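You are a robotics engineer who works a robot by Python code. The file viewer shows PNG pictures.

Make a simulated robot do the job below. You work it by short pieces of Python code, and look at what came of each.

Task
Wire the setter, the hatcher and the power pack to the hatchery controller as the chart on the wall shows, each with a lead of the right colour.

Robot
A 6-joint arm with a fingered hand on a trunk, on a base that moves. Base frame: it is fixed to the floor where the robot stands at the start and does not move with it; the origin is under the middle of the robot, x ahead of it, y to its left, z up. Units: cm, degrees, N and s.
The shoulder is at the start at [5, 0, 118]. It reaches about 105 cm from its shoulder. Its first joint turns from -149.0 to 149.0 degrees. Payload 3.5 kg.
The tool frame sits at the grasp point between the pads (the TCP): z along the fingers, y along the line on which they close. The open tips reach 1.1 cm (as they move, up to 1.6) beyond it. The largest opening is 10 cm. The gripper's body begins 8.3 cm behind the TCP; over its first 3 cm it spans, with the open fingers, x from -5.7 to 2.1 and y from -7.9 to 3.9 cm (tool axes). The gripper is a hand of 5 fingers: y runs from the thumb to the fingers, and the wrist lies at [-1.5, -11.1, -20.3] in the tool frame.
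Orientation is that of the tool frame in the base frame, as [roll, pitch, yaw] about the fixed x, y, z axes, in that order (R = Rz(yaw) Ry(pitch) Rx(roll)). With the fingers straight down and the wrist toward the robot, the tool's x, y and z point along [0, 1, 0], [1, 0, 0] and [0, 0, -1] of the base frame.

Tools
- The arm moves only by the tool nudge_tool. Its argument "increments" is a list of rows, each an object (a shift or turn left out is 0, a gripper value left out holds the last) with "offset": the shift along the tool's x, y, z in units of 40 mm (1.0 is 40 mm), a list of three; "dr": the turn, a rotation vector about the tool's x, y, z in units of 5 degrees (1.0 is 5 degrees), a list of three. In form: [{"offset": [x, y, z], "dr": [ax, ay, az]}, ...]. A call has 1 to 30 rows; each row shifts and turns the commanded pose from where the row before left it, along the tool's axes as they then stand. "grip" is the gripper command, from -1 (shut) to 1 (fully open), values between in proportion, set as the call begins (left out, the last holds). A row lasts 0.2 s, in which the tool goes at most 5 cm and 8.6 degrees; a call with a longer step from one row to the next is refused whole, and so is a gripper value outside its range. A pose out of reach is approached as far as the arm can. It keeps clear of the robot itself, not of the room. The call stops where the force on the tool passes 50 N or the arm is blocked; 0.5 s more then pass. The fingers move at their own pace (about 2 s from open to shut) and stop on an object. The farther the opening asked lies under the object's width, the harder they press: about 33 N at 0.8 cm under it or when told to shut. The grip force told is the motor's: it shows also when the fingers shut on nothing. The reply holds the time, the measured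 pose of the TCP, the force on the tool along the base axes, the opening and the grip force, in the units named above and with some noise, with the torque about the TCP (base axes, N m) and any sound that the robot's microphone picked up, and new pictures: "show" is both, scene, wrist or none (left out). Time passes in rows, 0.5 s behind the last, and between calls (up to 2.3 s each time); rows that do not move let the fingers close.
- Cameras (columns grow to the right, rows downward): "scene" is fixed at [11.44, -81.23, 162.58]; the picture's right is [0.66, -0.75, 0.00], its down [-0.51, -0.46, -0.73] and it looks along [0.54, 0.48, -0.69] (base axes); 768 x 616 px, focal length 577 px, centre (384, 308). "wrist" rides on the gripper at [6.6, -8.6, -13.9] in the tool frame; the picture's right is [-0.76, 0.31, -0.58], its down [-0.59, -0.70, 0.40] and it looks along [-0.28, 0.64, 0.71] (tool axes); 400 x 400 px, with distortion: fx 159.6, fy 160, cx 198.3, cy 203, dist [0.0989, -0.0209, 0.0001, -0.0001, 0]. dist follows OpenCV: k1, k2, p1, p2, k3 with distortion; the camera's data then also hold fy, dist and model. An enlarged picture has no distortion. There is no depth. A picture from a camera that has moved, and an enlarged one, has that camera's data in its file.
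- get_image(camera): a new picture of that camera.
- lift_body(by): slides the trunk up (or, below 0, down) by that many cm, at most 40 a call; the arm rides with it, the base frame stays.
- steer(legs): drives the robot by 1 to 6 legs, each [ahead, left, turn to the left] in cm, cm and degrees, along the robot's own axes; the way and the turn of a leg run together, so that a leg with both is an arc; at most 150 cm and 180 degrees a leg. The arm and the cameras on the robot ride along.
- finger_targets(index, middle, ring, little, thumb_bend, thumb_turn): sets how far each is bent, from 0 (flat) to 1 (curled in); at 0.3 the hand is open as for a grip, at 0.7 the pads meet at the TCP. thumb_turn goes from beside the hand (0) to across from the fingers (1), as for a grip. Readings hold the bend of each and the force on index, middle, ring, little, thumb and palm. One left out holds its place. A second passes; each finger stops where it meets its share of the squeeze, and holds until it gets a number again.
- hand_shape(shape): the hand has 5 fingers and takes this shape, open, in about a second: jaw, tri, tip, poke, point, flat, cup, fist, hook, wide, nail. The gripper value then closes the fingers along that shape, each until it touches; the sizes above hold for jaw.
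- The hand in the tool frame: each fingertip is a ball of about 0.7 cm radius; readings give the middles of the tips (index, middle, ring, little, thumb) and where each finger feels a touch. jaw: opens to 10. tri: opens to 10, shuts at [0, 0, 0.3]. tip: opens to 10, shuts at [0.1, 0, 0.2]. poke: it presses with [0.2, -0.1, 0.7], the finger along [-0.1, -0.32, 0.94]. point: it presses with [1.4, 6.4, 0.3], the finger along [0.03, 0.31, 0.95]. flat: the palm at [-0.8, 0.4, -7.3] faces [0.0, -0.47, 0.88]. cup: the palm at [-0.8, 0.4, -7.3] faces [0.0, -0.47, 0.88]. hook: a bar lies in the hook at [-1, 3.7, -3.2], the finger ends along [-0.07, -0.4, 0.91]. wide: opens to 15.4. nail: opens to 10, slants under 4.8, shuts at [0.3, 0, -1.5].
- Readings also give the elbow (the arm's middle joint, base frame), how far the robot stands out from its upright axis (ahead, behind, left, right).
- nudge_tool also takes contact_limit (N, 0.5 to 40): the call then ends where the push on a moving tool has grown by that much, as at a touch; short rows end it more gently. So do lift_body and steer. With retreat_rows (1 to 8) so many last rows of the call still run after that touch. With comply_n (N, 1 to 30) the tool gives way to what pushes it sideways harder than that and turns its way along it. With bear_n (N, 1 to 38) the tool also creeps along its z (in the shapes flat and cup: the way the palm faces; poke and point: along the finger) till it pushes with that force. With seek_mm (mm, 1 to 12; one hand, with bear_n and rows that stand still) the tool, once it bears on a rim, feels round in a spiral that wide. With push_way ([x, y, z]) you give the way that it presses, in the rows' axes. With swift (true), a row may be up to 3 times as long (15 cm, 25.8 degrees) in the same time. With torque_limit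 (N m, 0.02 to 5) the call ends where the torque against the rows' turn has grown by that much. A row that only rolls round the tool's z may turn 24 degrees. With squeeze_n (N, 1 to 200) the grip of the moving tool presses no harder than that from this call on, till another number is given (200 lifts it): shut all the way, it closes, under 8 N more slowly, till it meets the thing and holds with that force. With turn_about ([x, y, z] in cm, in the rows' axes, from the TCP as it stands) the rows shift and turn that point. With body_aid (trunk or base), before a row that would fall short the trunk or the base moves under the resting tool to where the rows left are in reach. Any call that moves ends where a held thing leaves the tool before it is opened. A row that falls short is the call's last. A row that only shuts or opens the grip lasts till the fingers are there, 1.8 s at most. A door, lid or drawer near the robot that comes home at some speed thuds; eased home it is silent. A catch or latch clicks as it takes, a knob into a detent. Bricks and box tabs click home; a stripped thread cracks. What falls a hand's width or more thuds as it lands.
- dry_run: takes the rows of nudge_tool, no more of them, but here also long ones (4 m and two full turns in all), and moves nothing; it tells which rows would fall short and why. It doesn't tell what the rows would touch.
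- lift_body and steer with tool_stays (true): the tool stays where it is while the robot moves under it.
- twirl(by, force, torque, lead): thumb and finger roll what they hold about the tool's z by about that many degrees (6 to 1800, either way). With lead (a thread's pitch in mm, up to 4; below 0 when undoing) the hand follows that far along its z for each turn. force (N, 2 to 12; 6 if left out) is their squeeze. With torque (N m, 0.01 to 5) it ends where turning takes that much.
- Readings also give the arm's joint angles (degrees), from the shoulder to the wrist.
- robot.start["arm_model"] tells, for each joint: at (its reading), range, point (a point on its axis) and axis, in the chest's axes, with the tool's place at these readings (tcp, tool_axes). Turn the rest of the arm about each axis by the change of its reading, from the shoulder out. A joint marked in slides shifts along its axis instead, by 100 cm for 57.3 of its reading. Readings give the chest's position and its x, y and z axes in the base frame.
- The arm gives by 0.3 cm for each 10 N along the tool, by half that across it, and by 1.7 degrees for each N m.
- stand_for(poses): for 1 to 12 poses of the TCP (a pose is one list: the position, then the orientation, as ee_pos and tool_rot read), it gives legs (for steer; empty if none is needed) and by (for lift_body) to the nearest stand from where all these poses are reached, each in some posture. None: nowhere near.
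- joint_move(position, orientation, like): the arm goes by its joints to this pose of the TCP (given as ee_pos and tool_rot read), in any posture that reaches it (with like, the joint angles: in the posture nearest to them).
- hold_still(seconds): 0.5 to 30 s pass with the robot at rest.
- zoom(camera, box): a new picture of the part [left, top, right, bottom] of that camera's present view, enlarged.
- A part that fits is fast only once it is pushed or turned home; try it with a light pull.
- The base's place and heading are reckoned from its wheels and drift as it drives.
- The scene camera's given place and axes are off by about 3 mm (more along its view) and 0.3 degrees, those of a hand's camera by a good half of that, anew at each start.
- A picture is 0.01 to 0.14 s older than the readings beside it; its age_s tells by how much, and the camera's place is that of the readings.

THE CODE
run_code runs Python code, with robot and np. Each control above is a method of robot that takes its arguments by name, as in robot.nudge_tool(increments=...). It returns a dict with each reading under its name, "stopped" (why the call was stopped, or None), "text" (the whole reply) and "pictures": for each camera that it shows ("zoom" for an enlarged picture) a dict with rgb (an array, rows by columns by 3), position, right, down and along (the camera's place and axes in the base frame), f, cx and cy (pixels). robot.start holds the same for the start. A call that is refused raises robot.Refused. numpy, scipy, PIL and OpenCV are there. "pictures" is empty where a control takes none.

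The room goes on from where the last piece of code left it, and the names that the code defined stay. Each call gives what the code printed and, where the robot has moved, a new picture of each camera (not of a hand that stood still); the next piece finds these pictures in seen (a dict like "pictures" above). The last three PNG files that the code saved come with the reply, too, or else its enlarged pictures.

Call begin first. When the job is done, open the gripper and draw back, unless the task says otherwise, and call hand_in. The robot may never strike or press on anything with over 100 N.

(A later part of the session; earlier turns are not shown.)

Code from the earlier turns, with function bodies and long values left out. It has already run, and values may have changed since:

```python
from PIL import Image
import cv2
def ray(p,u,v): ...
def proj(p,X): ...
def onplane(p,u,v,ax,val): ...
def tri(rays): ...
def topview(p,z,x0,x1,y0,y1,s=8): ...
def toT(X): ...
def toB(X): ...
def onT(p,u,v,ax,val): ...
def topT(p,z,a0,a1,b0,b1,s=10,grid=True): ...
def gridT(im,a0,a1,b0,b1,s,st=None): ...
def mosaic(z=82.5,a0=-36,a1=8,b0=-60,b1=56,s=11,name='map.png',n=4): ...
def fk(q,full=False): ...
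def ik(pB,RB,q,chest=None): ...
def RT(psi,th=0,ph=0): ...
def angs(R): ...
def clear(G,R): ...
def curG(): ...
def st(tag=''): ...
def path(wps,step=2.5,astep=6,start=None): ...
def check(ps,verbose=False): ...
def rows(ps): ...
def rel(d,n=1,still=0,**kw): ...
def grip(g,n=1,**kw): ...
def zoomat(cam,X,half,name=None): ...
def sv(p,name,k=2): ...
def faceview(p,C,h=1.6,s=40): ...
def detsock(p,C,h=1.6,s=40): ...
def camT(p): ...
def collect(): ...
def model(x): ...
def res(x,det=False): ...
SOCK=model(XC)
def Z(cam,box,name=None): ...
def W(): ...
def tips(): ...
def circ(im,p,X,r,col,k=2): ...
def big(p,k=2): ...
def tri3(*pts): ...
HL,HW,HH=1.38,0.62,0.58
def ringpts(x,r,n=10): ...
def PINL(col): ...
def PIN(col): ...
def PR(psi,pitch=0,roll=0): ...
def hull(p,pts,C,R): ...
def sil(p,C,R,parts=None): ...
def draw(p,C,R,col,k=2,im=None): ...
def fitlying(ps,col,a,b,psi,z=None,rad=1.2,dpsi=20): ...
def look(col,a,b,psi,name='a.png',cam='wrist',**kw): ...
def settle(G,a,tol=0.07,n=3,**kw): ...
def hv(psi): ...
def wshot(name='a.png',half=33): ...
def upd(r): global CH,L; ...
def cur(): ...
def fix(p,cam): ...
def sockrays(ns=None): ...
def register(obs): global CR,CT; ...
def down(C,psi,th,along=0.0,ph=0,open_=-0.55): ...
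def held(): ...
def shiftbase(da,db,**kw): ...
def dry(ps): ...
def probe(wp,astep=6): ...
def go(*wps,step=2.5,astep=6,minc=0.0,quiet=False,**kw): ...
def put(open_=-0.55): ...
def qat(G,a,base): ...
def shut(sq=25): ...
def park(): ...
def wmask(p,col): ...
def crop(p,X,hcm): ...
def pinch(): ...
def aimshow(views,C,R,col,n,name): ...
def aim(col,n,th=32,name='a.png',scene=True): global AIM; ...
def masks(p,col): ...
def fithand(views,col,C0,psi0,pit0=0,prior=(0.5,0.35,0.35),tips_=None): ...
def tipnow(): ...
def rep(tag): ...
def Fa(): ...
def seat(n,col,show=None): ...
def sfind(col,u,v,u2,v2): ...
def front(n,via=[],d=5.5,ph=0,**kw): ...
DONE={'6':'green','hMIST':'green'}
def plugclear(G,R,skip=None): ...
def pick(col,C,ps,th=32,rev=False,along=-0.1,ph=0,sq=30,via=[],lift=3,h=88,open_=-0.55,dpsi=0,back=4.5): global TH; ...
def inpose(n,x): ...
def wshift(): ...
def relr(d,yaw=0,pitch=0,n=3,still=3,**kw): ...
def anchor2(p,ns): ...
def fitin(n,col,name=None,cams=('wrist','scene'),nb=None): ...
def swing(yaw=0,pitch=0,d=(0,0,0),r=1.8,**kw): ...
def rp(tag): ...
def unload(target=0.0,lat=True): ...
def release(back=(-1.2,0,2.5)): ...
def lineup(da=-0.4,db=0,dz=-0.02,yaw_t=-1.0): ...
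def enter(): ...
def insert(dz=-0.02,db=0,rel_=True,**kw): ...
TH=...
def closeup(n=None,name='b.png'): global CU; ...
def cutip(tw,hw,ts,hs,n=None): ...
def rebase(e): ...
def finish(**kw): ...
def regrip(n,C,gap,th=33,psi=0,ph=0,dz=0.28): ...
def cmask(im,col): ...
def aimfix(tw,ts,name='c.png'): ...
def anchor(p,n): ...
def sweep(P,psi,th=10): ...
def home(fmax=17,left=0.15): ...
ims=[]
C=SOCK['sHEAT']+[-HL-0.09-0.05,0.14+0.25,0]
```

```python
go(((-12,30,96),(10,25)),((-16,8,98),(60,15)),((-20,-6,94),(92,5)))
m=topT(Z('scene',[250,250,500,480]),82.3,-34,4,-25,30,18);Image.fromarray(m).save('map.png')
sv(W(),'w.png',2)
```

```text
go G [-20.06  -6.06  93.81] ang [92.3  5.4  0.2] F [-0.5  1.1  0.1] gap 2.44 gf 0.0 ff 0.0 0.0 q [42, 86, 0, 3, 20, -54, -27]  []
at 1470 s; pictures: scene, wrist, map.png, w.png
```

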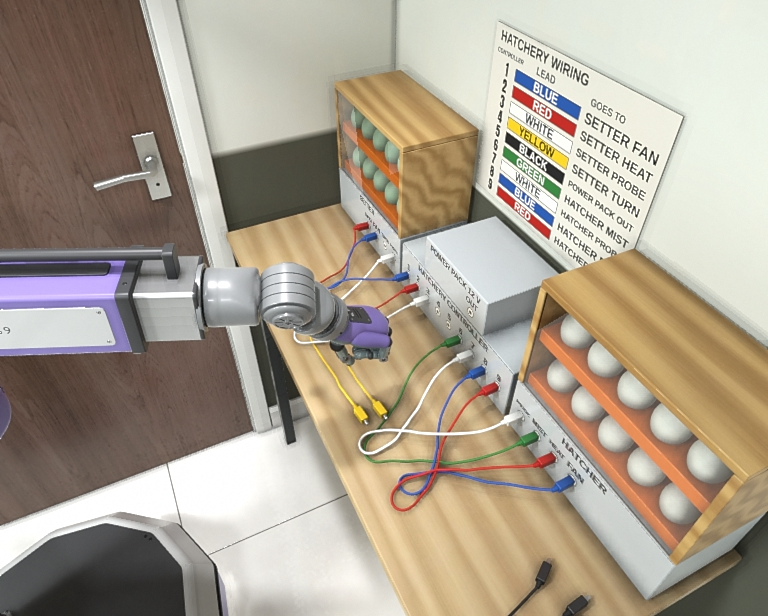

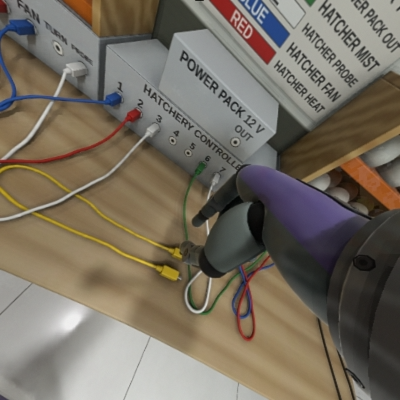

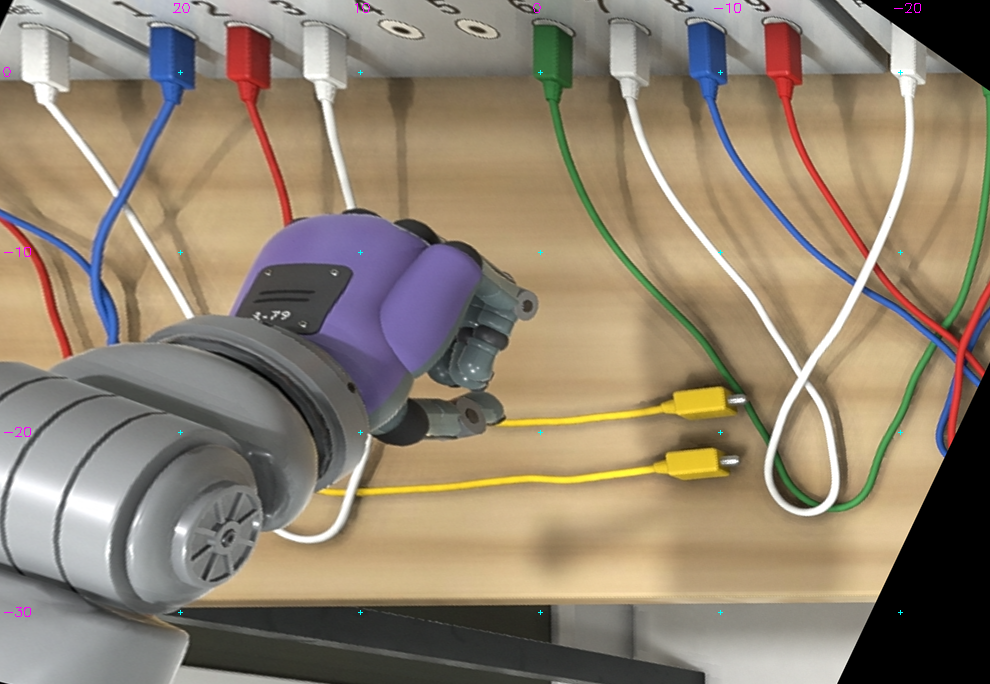

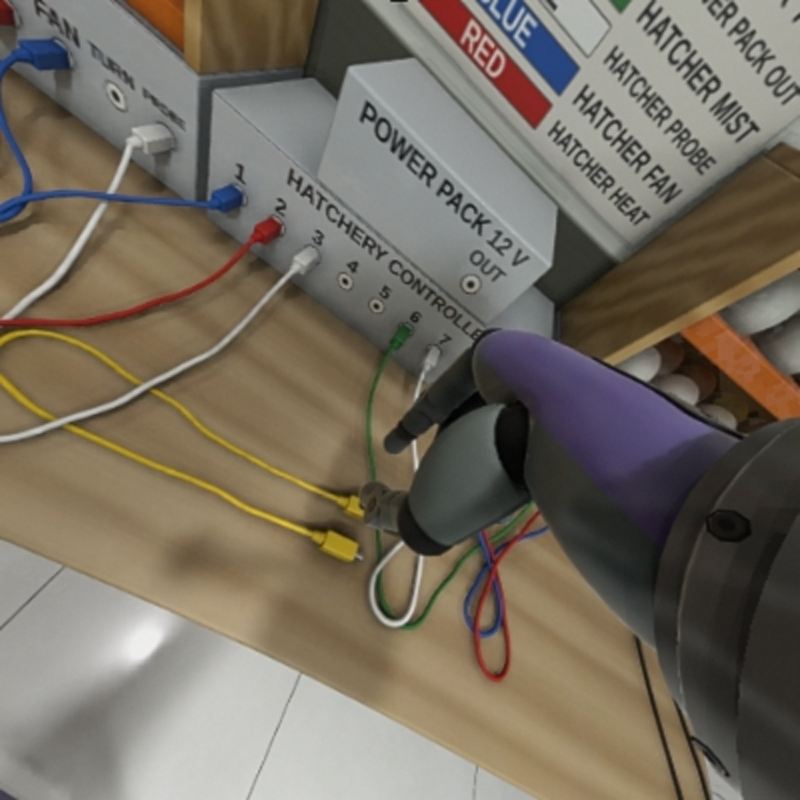

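```python
C,ps=sfind('yellow',721/2,828/2,731/2,846/2)
pick('yellow',C,ps,th=5,rev=True,along=0,sq=25,lift=3)
```

```text
look scene yellow [-21.74  -8.75  82.3 ] -84.6 fill 0.93
look wrist yellow [-21.45  -8.95  82.3 ] -83.9 fill 0.98
down G [-21.18  -9.1   82.77] ang [96.3  5.   0.2] F [0.9 0.  3.4] gap 2.6 gf 0.1 ff 0.0 3.5 q [46, 75, 0, 4, 29, -47, -42] STOP stopped in row 11: the force on the tool changed by as much as was asked; the commanded pose now lies on the row's line, as far along as the tool got []
shut G [-21.2   -9.09  82.73] ang [96.2  5.   0.1] F [-0.8 -0.2  3.6] gap 0.62 gf 24.9 ff 23.2 24.4 q [46, 75, 0, 4, 29, -47, -42]  []
  tips [0.13, 1.28, 0.3] [0.03, -0.96, 0.3]
lift G [-21.24  -9.22  85.93] ang [96.2  5.   0.1] F [-0.  -0.7  0.4] gap 0.59 gf 25.2 ff 23.9 23.9 q [46, 78, 0, 4, 28, -50, -40]  []
held True
at 1481 s; pictures: scene, wrist, a.png, b.png
```

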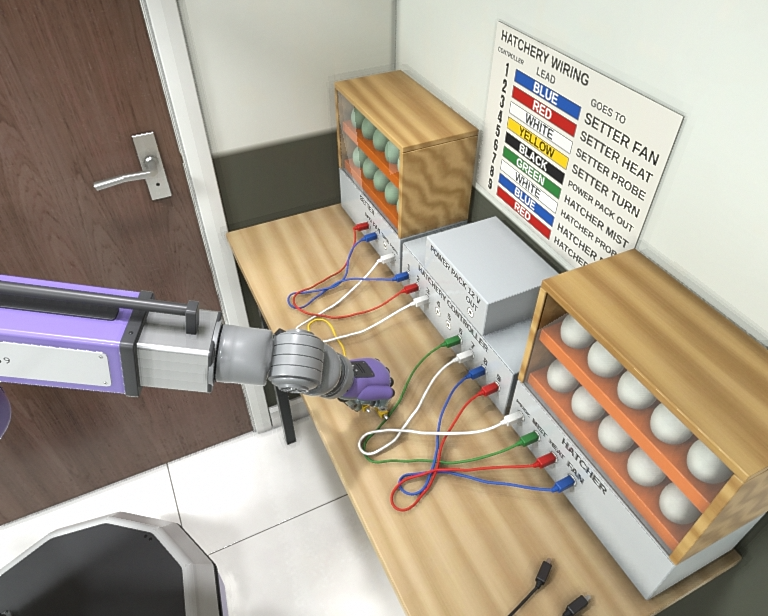

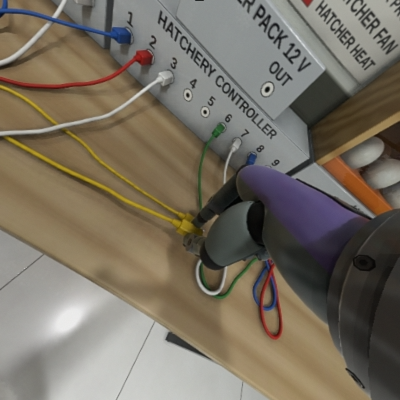

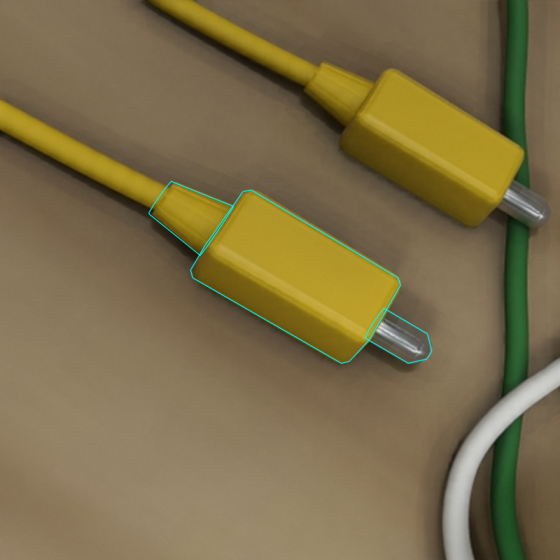

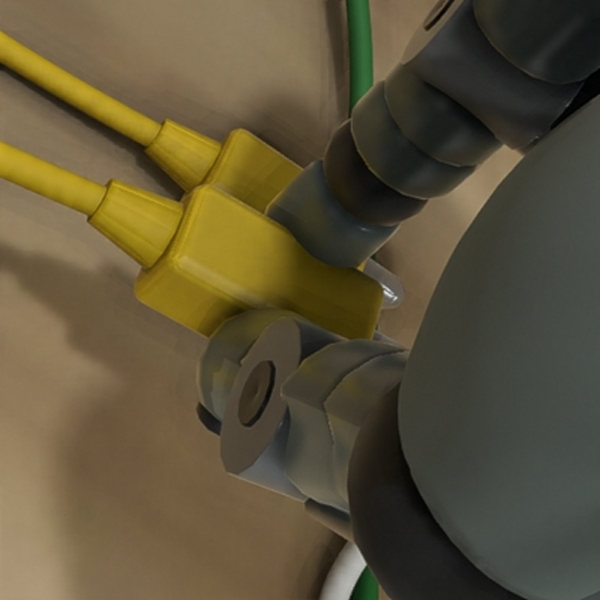

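```python
go(((-21,-11,89),(96,5)),((-20,-24,90),(100,3)),step=1.0,contact_limit=6)
sv(W(),'w.png',2)
```

```text
go G [-20.07 -24.05  89.87] ang [99.8  3.1  0.2] F [-0.1  0.1  0.1] gap 0.72 gf 24.8 ff 24.3 24.2 q [58, 83, 0, 8, 31, -61, -54]  []
at 1488 s; pictures: scene, wrist, w.png
```

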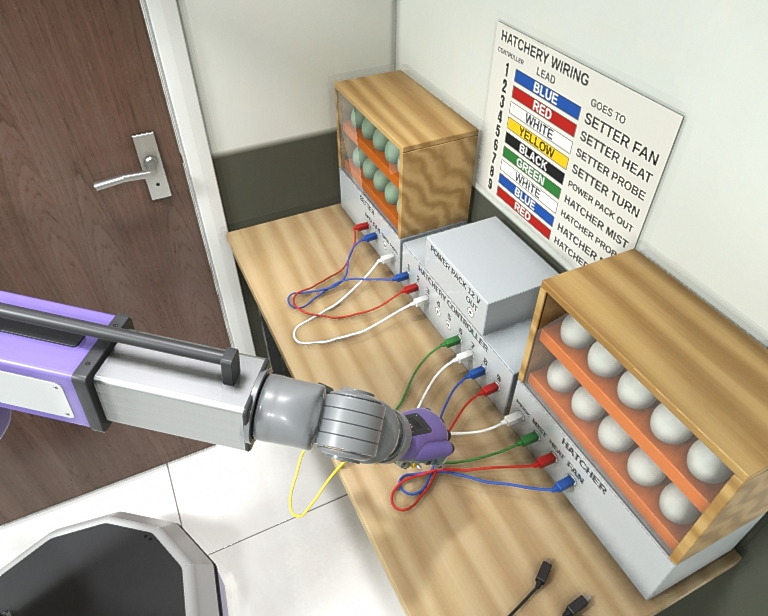

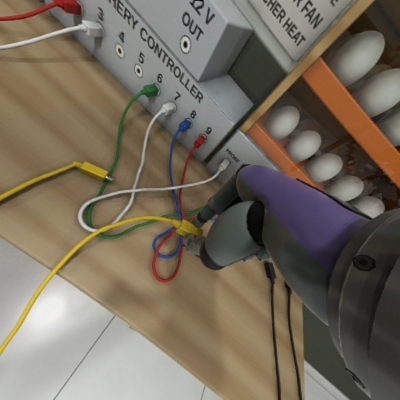

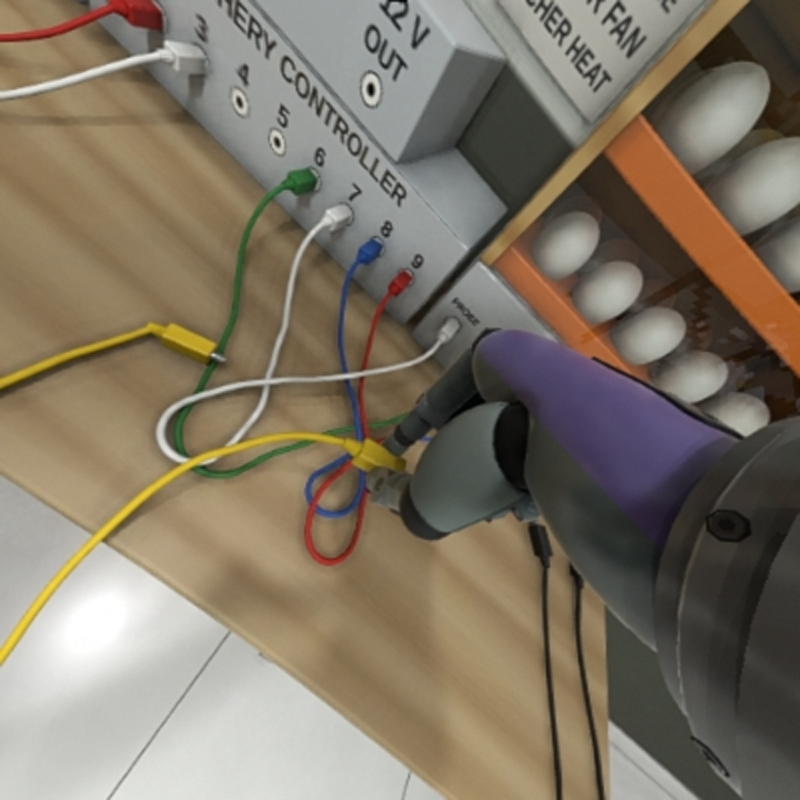

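```python
for psi in (135,150,160,172):
  for th in (5,):
    wps=[((-19,-20,99),(105,-5)),((-15,-6,102),(125,-15)),((-12,0,98),(psi,-15)),((-11,1,88),(psi,th)),((-11,1,83.3),(psi,th))]
    ps_=path(wps);w,bad=check(ps_,True)
    print(psi,th,w,bad[:1],dry(ps_)['text'][:160],plugclear(np.array([-11,1,83.]),RT(psi,th,0)))
```

```text
clear (np.float64(2.5), 'table', 3) qmin [ 34.8  77.9   0.    5.2  23.  -68.9 -69.6] qmax [ 57.2  94.4   0.   11.4  37.3 -60.2 -52.5] minpitch 60.0
135 5 (np.float64(2.5), 'table', 3) [] every row is in reach
fingertips at the last pose, as now bent (base frame): [[67.2, -34.8, 83.4], [65.2, -37.1, 88.5], [65.3, -38.7, 88.9], [65.9, -39.5, 89.7] ((2.9, '6', 8), (1.7, '6', 8, 7))
clear (np.float64(2.5), 'table', 3) qmin [ 36.8  78.4   0.    5.2  23.  -78.4 -85.3] qmax [ 57.2  94.4   0.   13.1  38.2 -61.3 -52.5] minpitch 61.0
150 5 (np.float64(2.5), 'table', 3) [] every row is in reach
fingertips at the last pose, as now bent (base frame): [[67.0, -34.5, 83.4], [65.6, -37.2, 88.5], [66.2, -38.8, 88.9], [67.0, -39.4, 89.7] ((3.4, '6', 8), (1.4, '6', 3, 12))
clear (np.float64(2.5), 'table', 3) qmin [ 37.3  78.7   0.    5.2  23.  -84.5 -94.7] qmax [ 57.2  94.4   0.   14.2  37.8 -61.3 -52.5] minpitch 61.0
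160 5 (np.float64(2.5), 'table', 3) [] every row is in reach
fingertips at the last pose, as now bent (base frame): [[66.9, -34.4, 83.4], [66.0, -37.3, 88.5], [66.8, -38.7, 88.9], [67.7, -39.1, 89.7] ((4.0, '6', 8), (1.1, '6', 3, 11))
clear (np.float64(2.5), 'table', 3) qmin [  36.7   79.1    0.     5.2   23.   -91.5 -104.8] qmax [ 57.2  94.4   0.   15.6  38.9 -61.3 -52.5] minpitch 61.0
172 5 (np.float64(2.5), 'table', 3) [] every row is in reach
fingertips at the last pose, as now bent (base frame): [[66.7, -34.2, 83.4], [66.4, -37.2, 88.5], [67.5, -38.5, 89.0], [68.5, -38.7, 89.7] ((4.3, '6', 10), (0.9, '6', 3, 11))
at 1490 s; pictures: scene, wrist
```

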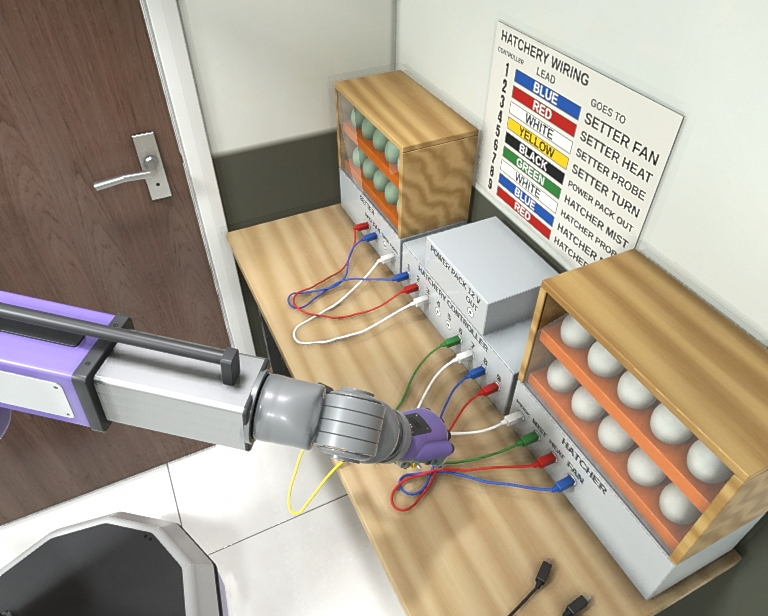

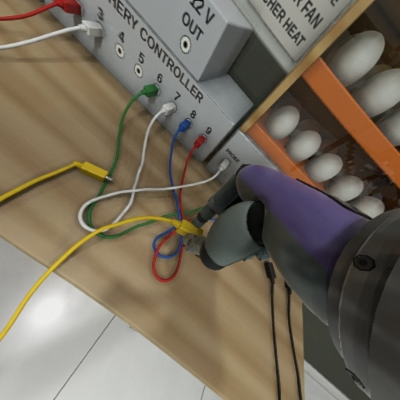

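```python
go(((-18,-20,99),(110,-5)),((-13,-8,104),(135,-12)),((-10,1,100),(160,-12)),step=1.5,astep=4,contact_limit=8)
sv(W(),'w.png',2)
```

```text
go G [-10.02   1.06 100.11] ang [159.9 -12.6  -0.3] F [0.2 0.1 0.4] gap 0.6 gf 25.4 ff 23.3 23.2 q [37, 92, 0, 10, 36, -78, -91]  []
at 1504 s; pictures: scene, wrist, w.png
```

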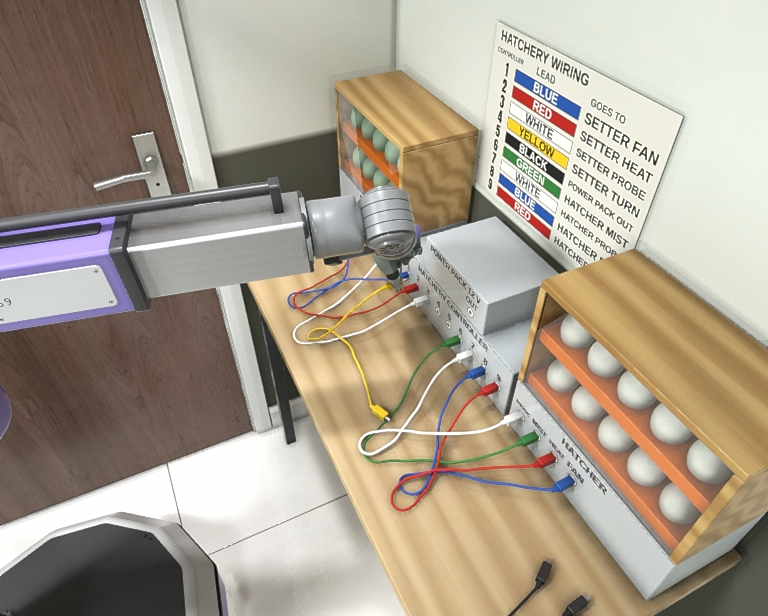

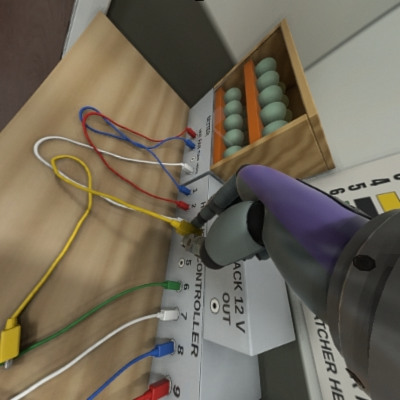

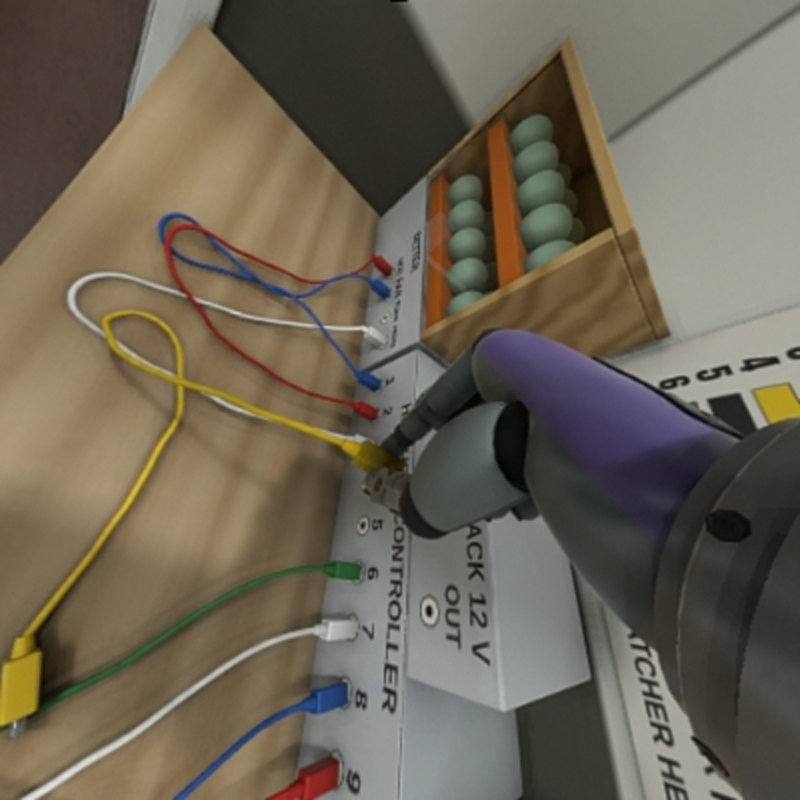

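```python
go(((-11,1,90),(160,0)),((-11,1,83.8),(160,5)),step=1.2,astep=4,contact_limit=6)
put()
go(((-13,0,94),(150,-5)),((-20,-4,98),(100,5)),quiet=True)
sv(W(),'w.png',2)
```

```text
go G [-11.06   1.12  83.5 ] ang [160.1   5.2   0.1] F [ 0.3  0.2 -0.7] gap 0.55 gf 25.3 ff 24.4 24.5 q [37, 79, 0, 14, 38, -82, -89]  []
put G [-11.15   1.2   82.96] ang [160.1   5.2   0.1] F [-0.3 -0.  -0.1] gap 0.51 gf 25.3 ff 23.6 24.1 q [37, 78, 0, 14, 38, -82, -90] STOP stopped in row 12: the force on the tool changed by as much as was asked; the commanded pose now lies on the row's line, as far along as the tool got []
up G [-11.05   1.14  86.57] ang [160.2   5.1   0. ] F [-0.1  0.2  0.5] gap 2.32 gf 0.0 ff 0.1 0.0 q [37, 81, 0, 14, 38, -84, -88]  []
at 1521 s; pictures: scene, wrist, w.png
```

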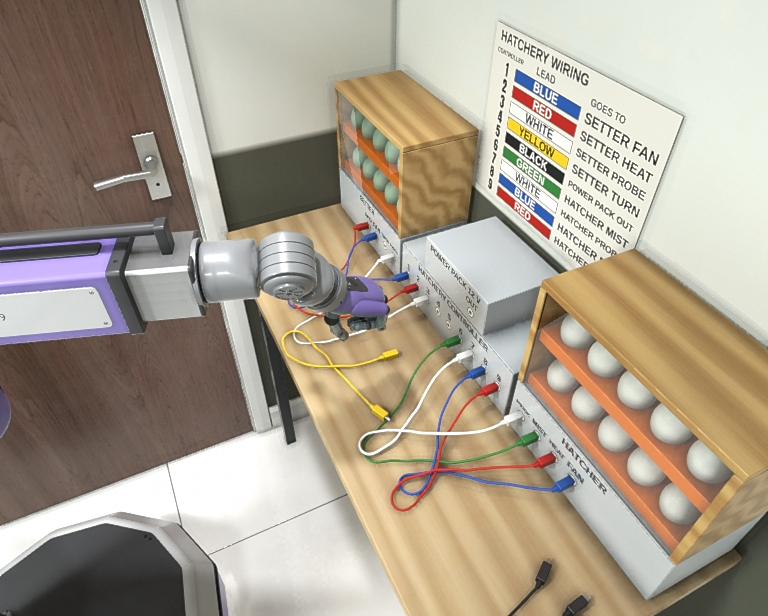

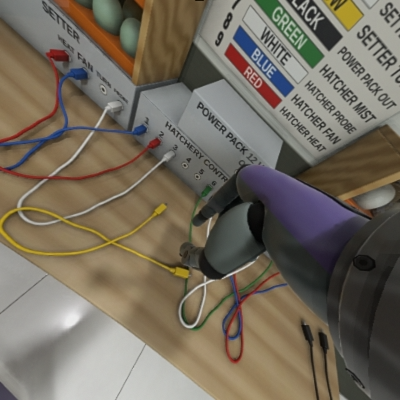

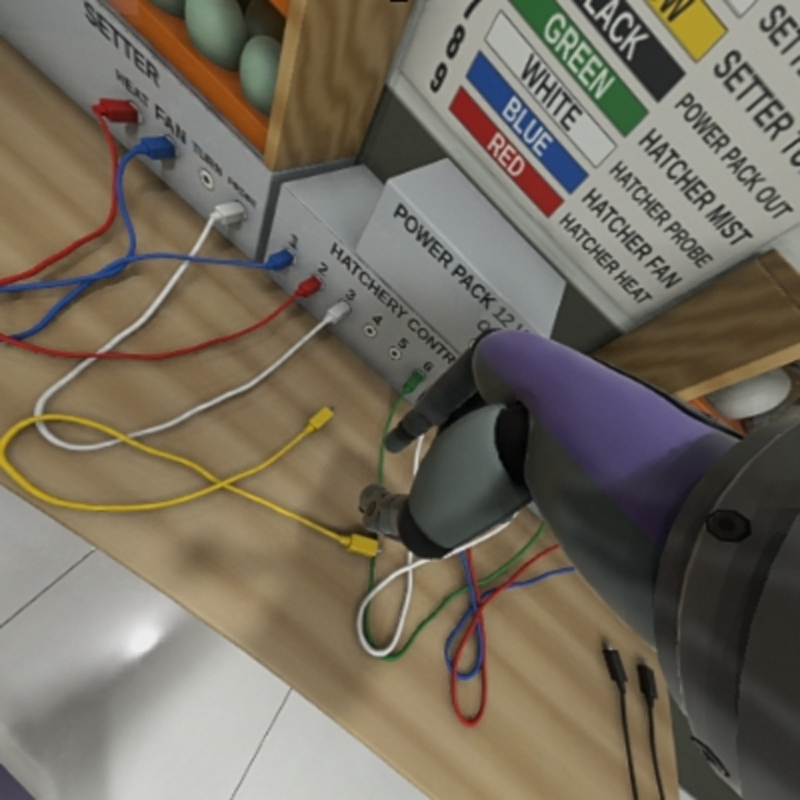

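```python
C1,p1=sfind('yellow',390,354,399,352)
C2,p2=sfind('yellow',379,411,389,419)
C2w,p2w=look('yellow',C2[0],C2[1],p2,'a.png')
for th in (32,20,5):
  for dp in (0,10,20):
    wps=[((-20,-8,96),(30,th)),((C2[0],C2[1],88),(p2+dp,th)),((C2[0],C2[1],83.2),(p2+dp,th))]
    ps_=path(wps);w,bad=check(ps_)
    print(th,dp,w,bad[:1],dry(ps_)['text'][:60].replace('\n',' '))
```

```text
look scene yellow [-11.32   1.18  82.3 ] -3.9 fill 0.98
look scene yellow [-18.64  -9.83  82.3 ] -69.1 fill 0.94
look wrist yellow [-18.44  -9.91  82.3 ] -68.8 fill 0.98
32 0 (np.float64(1.5), 'table', 8) [([-20.0, -7.1, 96.5], [40.0, 85.8, 0.0, -0.0, 3.3, -41.9, 34.1])] would fall short: row 9, 10, 11, 12, 13, 14, 15, 16, 17 (row
32 10 (np.float64(1.5), 'table', 8) [([-20.0, -7.1, 96.5], [40.0, 85.8, 0.0, -0.0, 3.3, -41.9, 34.1])] would fall short: row 10, 11, 12, 13 (row 10: joint 3 at its
32 20 (np.float64(1.5), 'table', 8) [([-20.0, -7.1, 96.5], [40.0, 85.8, 0.0, -0.0, 3.3, -41.9, 34.1])] would fall short: row 10, 11, 12, 13 (row 10: joint 3 at its
20 0 (np.float64(2.2), 'table', 3) [] every row is in reach fingertips at the last pose, as now be
20 10 (np.float64(2.2), 'table', 3) [] every row is in reach fingertips at the last pose, as now be
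20 20 (np.float64(2.2), 'table', 3) [] every row is in reach fingertips at the last pose, as now be
5 0 (np.float64(2.4), 'table', 3) [] every row is in reach fingertips at the last pose, as now be
5 10 (np.float64(2.4), 'table', 3) [] every row is in reach fingertips at the last pose, as now be
5 20 (np.float64(2.4), 'table', 3) [] every row is in reach fingertips at the last pose, as now be
at 1521 s; pictures: scene, wrist, a.png
```

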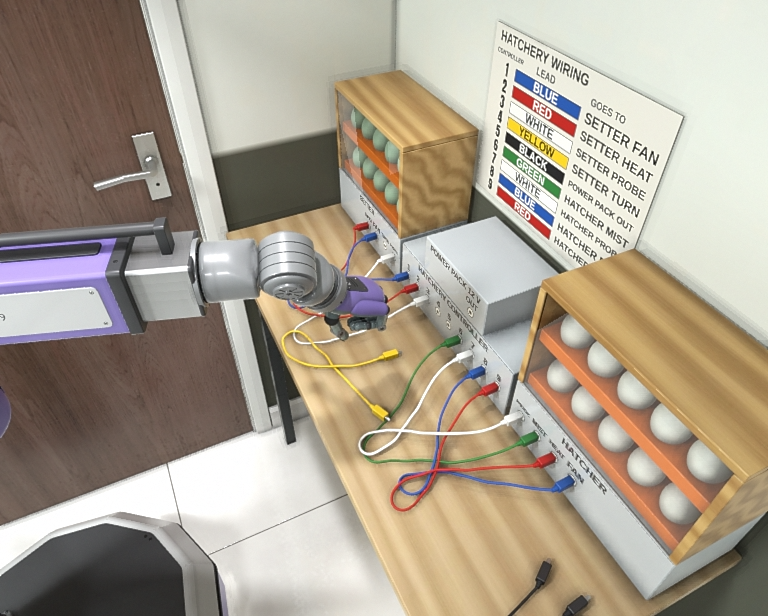

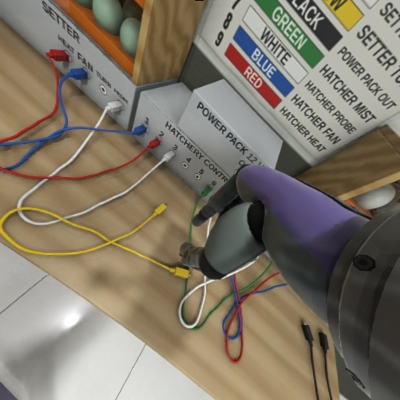

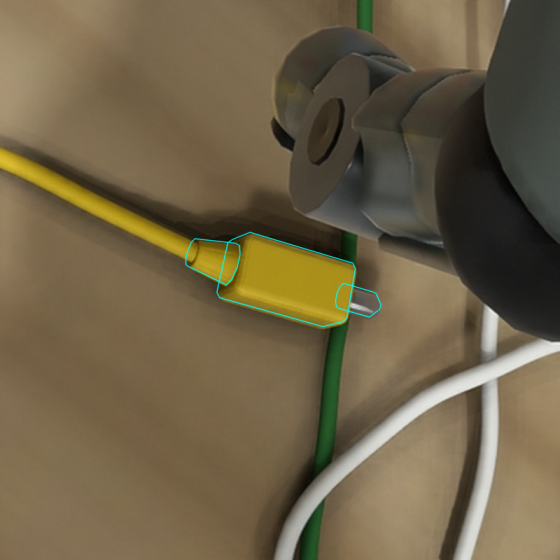

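```python
pick('yellow',C1,p1,via=[((-16,0,95),(40,20))],lift=3)
front('4',via=[((-10,2,88.5),(0,TH))],d=5.6)
aim('yellow','4',th=TH,name='a.png')
```

```text
look wrist yellow [-10.84   1.38  82.3 ] -4.1 fill 0.98
down G [-11.15   1.18  83.04] ang [-3.7 31.7  0.2] F [-0.4 -0.8  3.1] gap 2.07 gf 0.0 ff 0.0 3.1 q [17, 73, 0, 8, -50, -60, 132] STOP stopped in row 11: the force on the tool changed by as much as was asked; the commanded pose now lies on the row's line, as far along as the tool got []
shut G [-11.1    1.17  82.91] ang [-3.7 31.6  0.2] F [ 0.6 -0.4  0.7] gap 0.8 gf 13.6 ff 13.7 14.9 q [17, 73, 0, 8, -50, -60, 132]  []
  tips [0.2, 1.38, 0.37] [0.06, -0.86, 0.32]
lift G [-10.96   1.26  86.06] ang [-3.6 31.6  0.1] F [0.5 0.3 0.6] gap 0.79 gf 13.8 ff 13.5 13.5 q [17, 76, 0, 7, -49, -62, 129]  []
held True
go G [-5.53  4.28 86.85] ang [-0.2 32.   0. ] F [ 0.3 -0.3  0. ] gap 0.74 gf 13.6 ff 13.1 13.2 q [16, 77, 0, 10, -48, -61, 127]  []
aim 4 anchors [-0.21 -0.04 -0.08] [ 0.02 -0.02 -0.  ] C-pinch [-0.21 -0.03 -0.76] ang [-5.9  1.  -2. ] tip-sock [-3.24 -0.31 -0.15]
at 1539 s; pictures: scene, wrist, b.png, a.png
```

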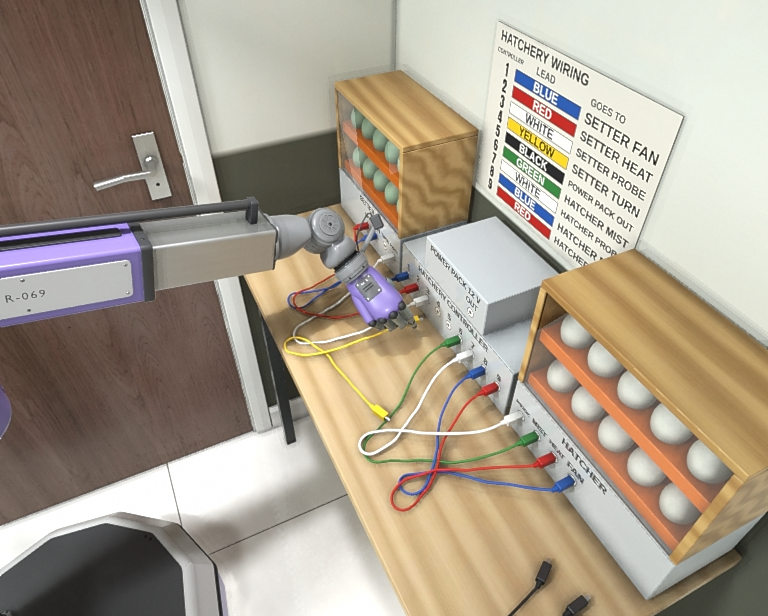

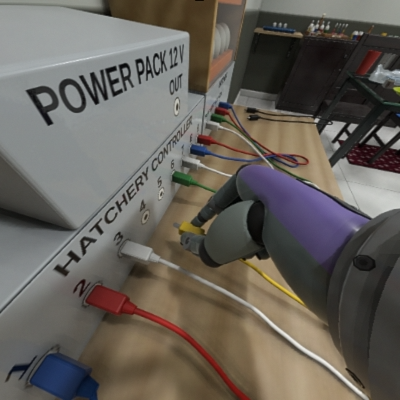

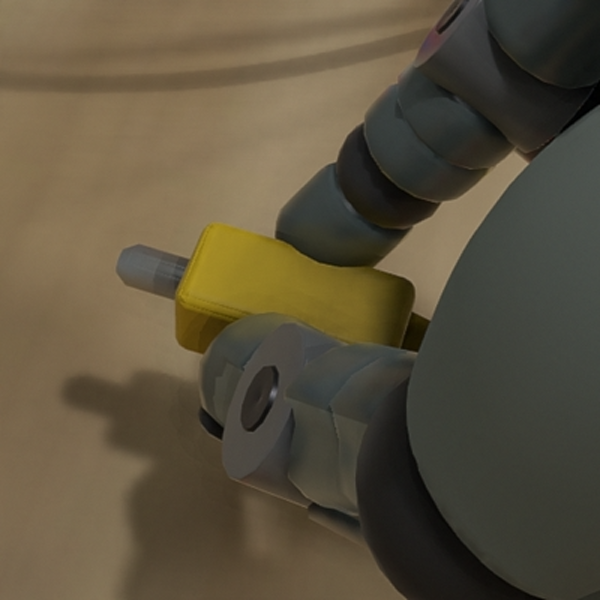

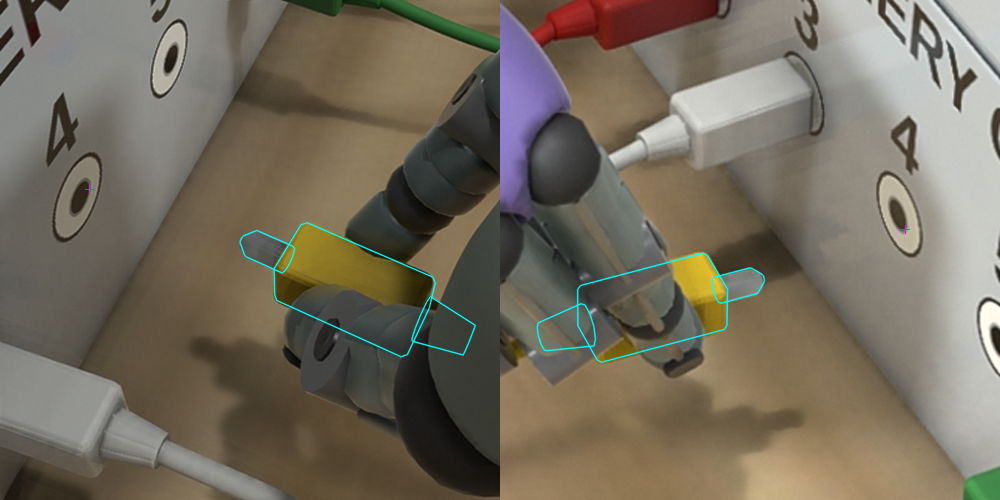

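```python
lineup(da=-0.6); st(); closeup()
```

```text
G [-3.12  4.29 87.14] ang [ 4.3 31.2 -0.1] F [0.5 0.3 1.1] gap 0.82 gf 13.4 ff 13.4 13.5 q [17, 78, 0, 11, -47, -58, 122]  []
at 1542 s; pictures: scene, wrist, b.png
```

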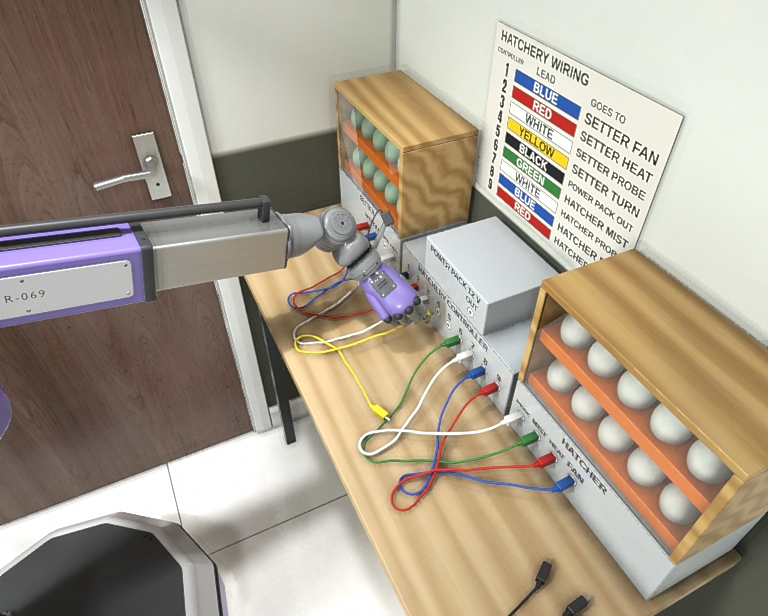

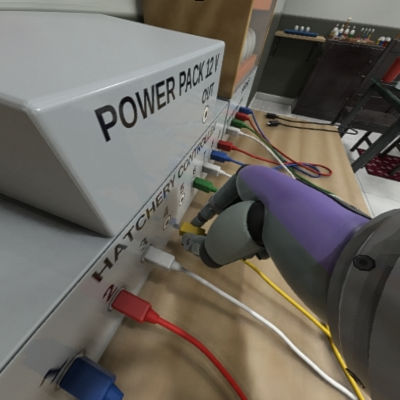

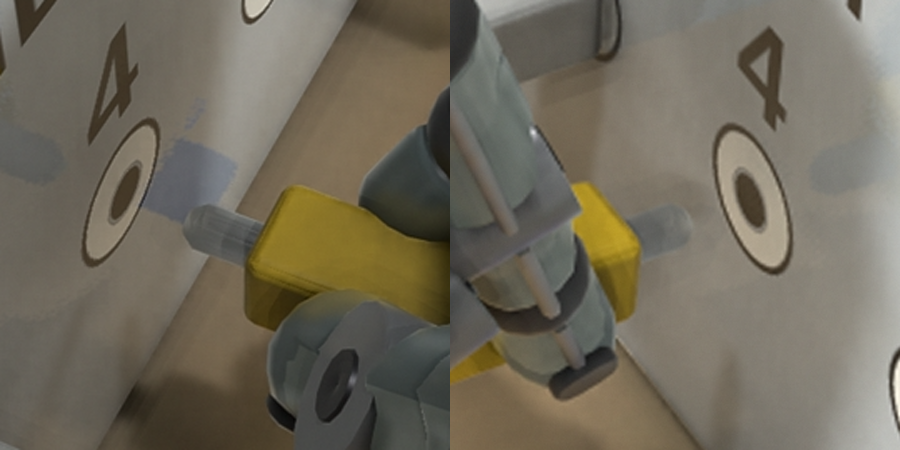

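```python
e=cutip((185,221),(126,192),(691,220),(750,200))
relr((-0.4-e[0],-e[1],-e[2]),n=2); rebase([-0.4,0,0]); enter(); finish(left=0.1)
```

```text
tip [-0.76  0.03 -0.04] [0.01, 0.01]
enter tip [ 0.43 -0.08 -0.14] F [-1.4 -0.1  0.6] ff 29.7 28.2 tips [0.06, 1.29, 0.3] [0.1, -0.79, 0.3] stopped in row 14: the force on the tool []
  d 0.53 F [-6.1 -1.5  0.4] tx 0.04
  d 0.56 F [-9.  -0.7  1.2] tx 0.04
  d 0.57 F [-10.2  -0.9   1.1] tx 0.04
  d 0.97 F [-9.6 -0.8  0.8] tx 0.04
  d 1.11 F [-11.8  -0.6   0.6] tx 0.04
  d 1.14 F [-15.3  -1.8   0.7] tx -0.04
  d 1.33 F [-15.7   0.1   1.4] tx -0.27
  d 1.37 F [-16.3  -0.8   1.5] tx -0.37
pull G-S [-1.24  0.27  0.75] F [ 2.2 -0.8  1.1] M [-0.01 -0.02  0.  ] ff 28.1 27.3 tips [0.16, 1.43, 0.29] [0.22, -0.73, 0.28] 
back G-S [-1.04  0.4   0.74] F [-7.6 -0.4 -1.3] M [-0.02  0.03 -0.07] ff 28.7 28.3 tips [0.16, 1.43, 0.29] [0.06, -0.7, 0.2] 
seat 4 yellow gap 0.05 side 0.03 roll -1
at 1575 s; pictures: scene, wrist, b.png
```

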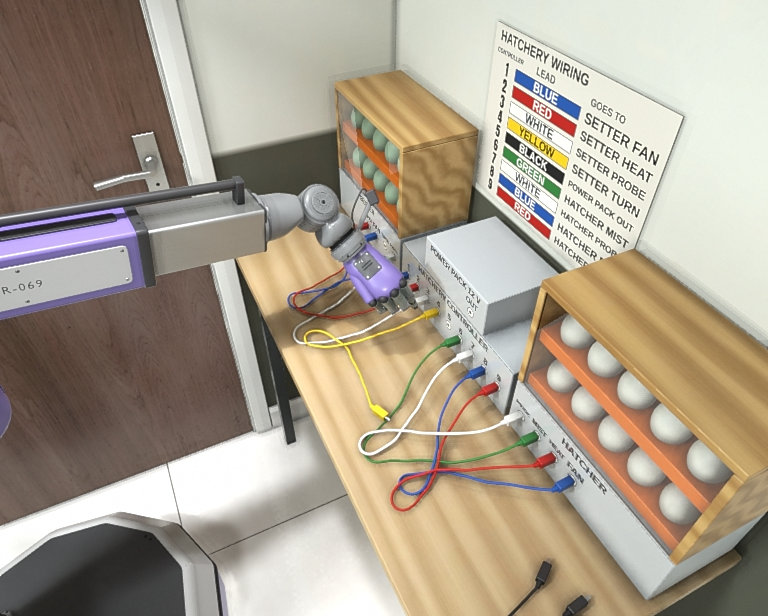

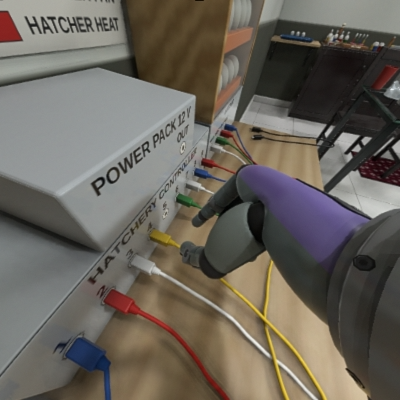

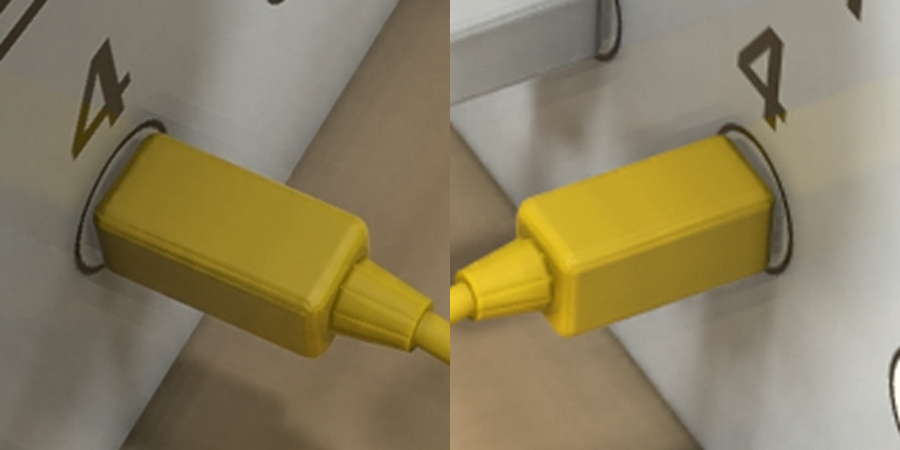

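```python
go(((-13,0,94),(30,25)),((-17,-10,93),(90,8)),((-17.4,-14.3,88.5),(111,5)),quiet=True)
C2,p2=sfind('yellow',379,411,389,419)
C2,p2=look('yellow',-18.5,-9.9,-69,'a.png')
p=zoomat('wrist',C2,60); Image.fromarray(topT(p,82.1,-24,-12,-16,-4,50)).save('b.png')
```

```text
look scene yellow [-18.91  -8.64  82.3 ] -114.6 fill 0.11
look wrist yellow [-18.27 -10.14  82.3 ] -68.2 fill 0.97
at 1579 s; pictures: scene, wrist, a.png, b.png
```

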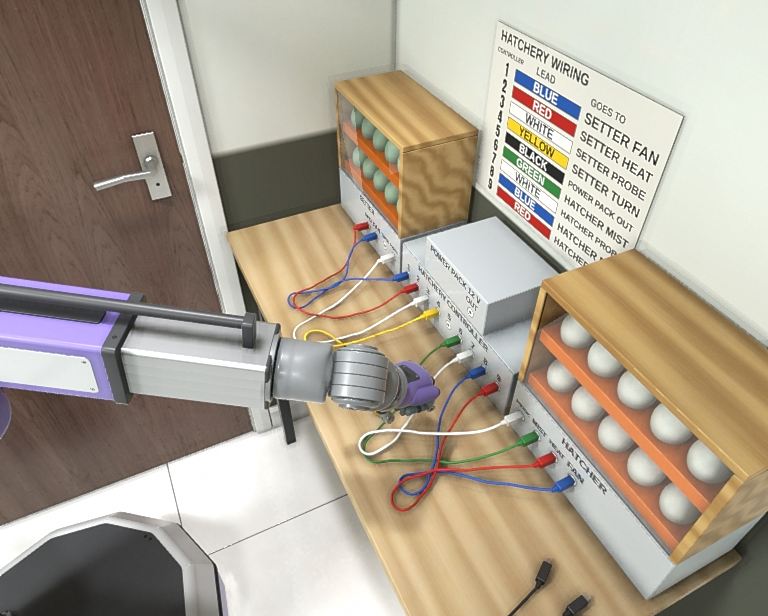

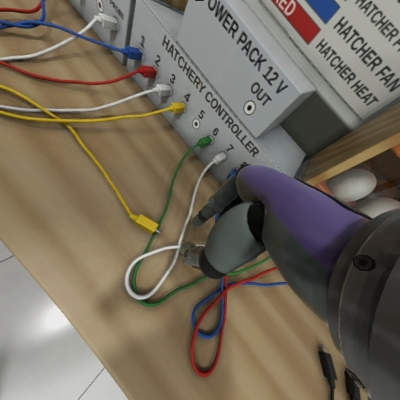

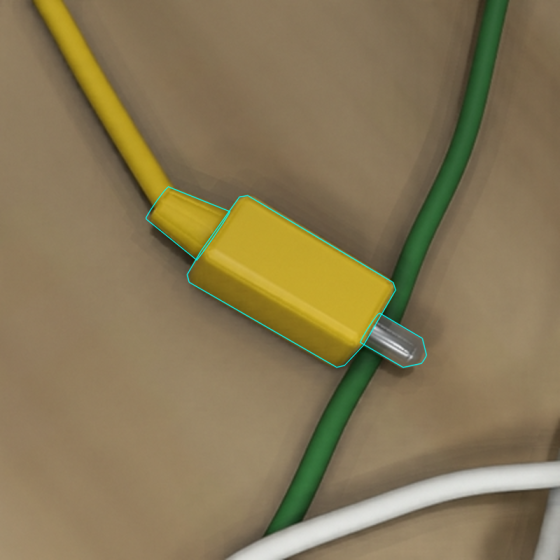

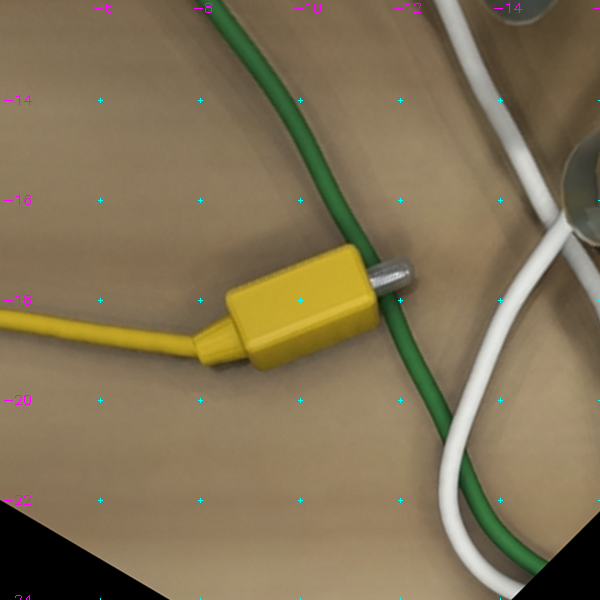

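```python
down(C2,p2+180,5,along=0.15);TH=5;shut(25)
rel((0,0,3),n=6);print(held());wshot('b.png')
if held():
    go(((-16,-6,89),(130,0)),((-13,-1.5,88),(160,3)),((-12.5,-1,83.8),(165,5)),step=1.2,astep=4,contact_limit=6)
    put()
    go(((-13,0,92),(150,-3)),((-16,2,96),(90,10)),((-17,2,94),(20,28)),quiet=True)
sv(W(),'w.png',2)
```

```text
down G [-18.14 -10.23  82.9 ] ang [112.1   4.7   0. ] F [-0.1 -0.8  2. ] gap 2.15 gf 0.1 ff 0.1 1.9 q [48, 76, 0, 7, 35, -57, -60] STOP stopped in row 11: the force on the tool changed by as much as was asked; the commanded pose now lies on the row's line, as far along as the tool got []
shut G [-18.19 -10.08  82.76] ang [112.1   4.8   0. ] F [-0.5 -0.3  2.2] gap 1.01 gf 24.9 ff 21.6 21.8 q [48, 76, 0, 7, 35, -57, -60]  []
  tips [0.05, 1.35, 0.37] [0.14, -0.76, 0.16]
True
go G [-12.63  -0.98  83.68] ang [164.9   5.2   0. ] F [ 0.5 -1.1 -1. ] gap 0.92 gf 25.5 ff 22.5 22.6 q [39, 79, 0, 14, 37, -86, -94]  []
put G [-12.62  -0.92  82.81] ang [164.8   5.2   0. ] F [-0.5 -0.  -0.1] gap 0.92 gf 25.7 ff 22.4 22.7 q [39, 78, 0, 14, 37, -85, -94] STOP stopped in row 13: the force on the tool changed by as much as was asked; the commanded pose now lies on the row's line, as far along as the tool got []
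up G [-12.39  -0.74  86.33] ang [164.8   5.2   0. ] F [ 1. -0. -1.] gap 2.66 gf 0.0 ff 0.0 0.0 q [39, 81, 0, 14, 37, -88, -93]  []
at 1609 s; pictures: scene, wrist, b.png, w.png
```

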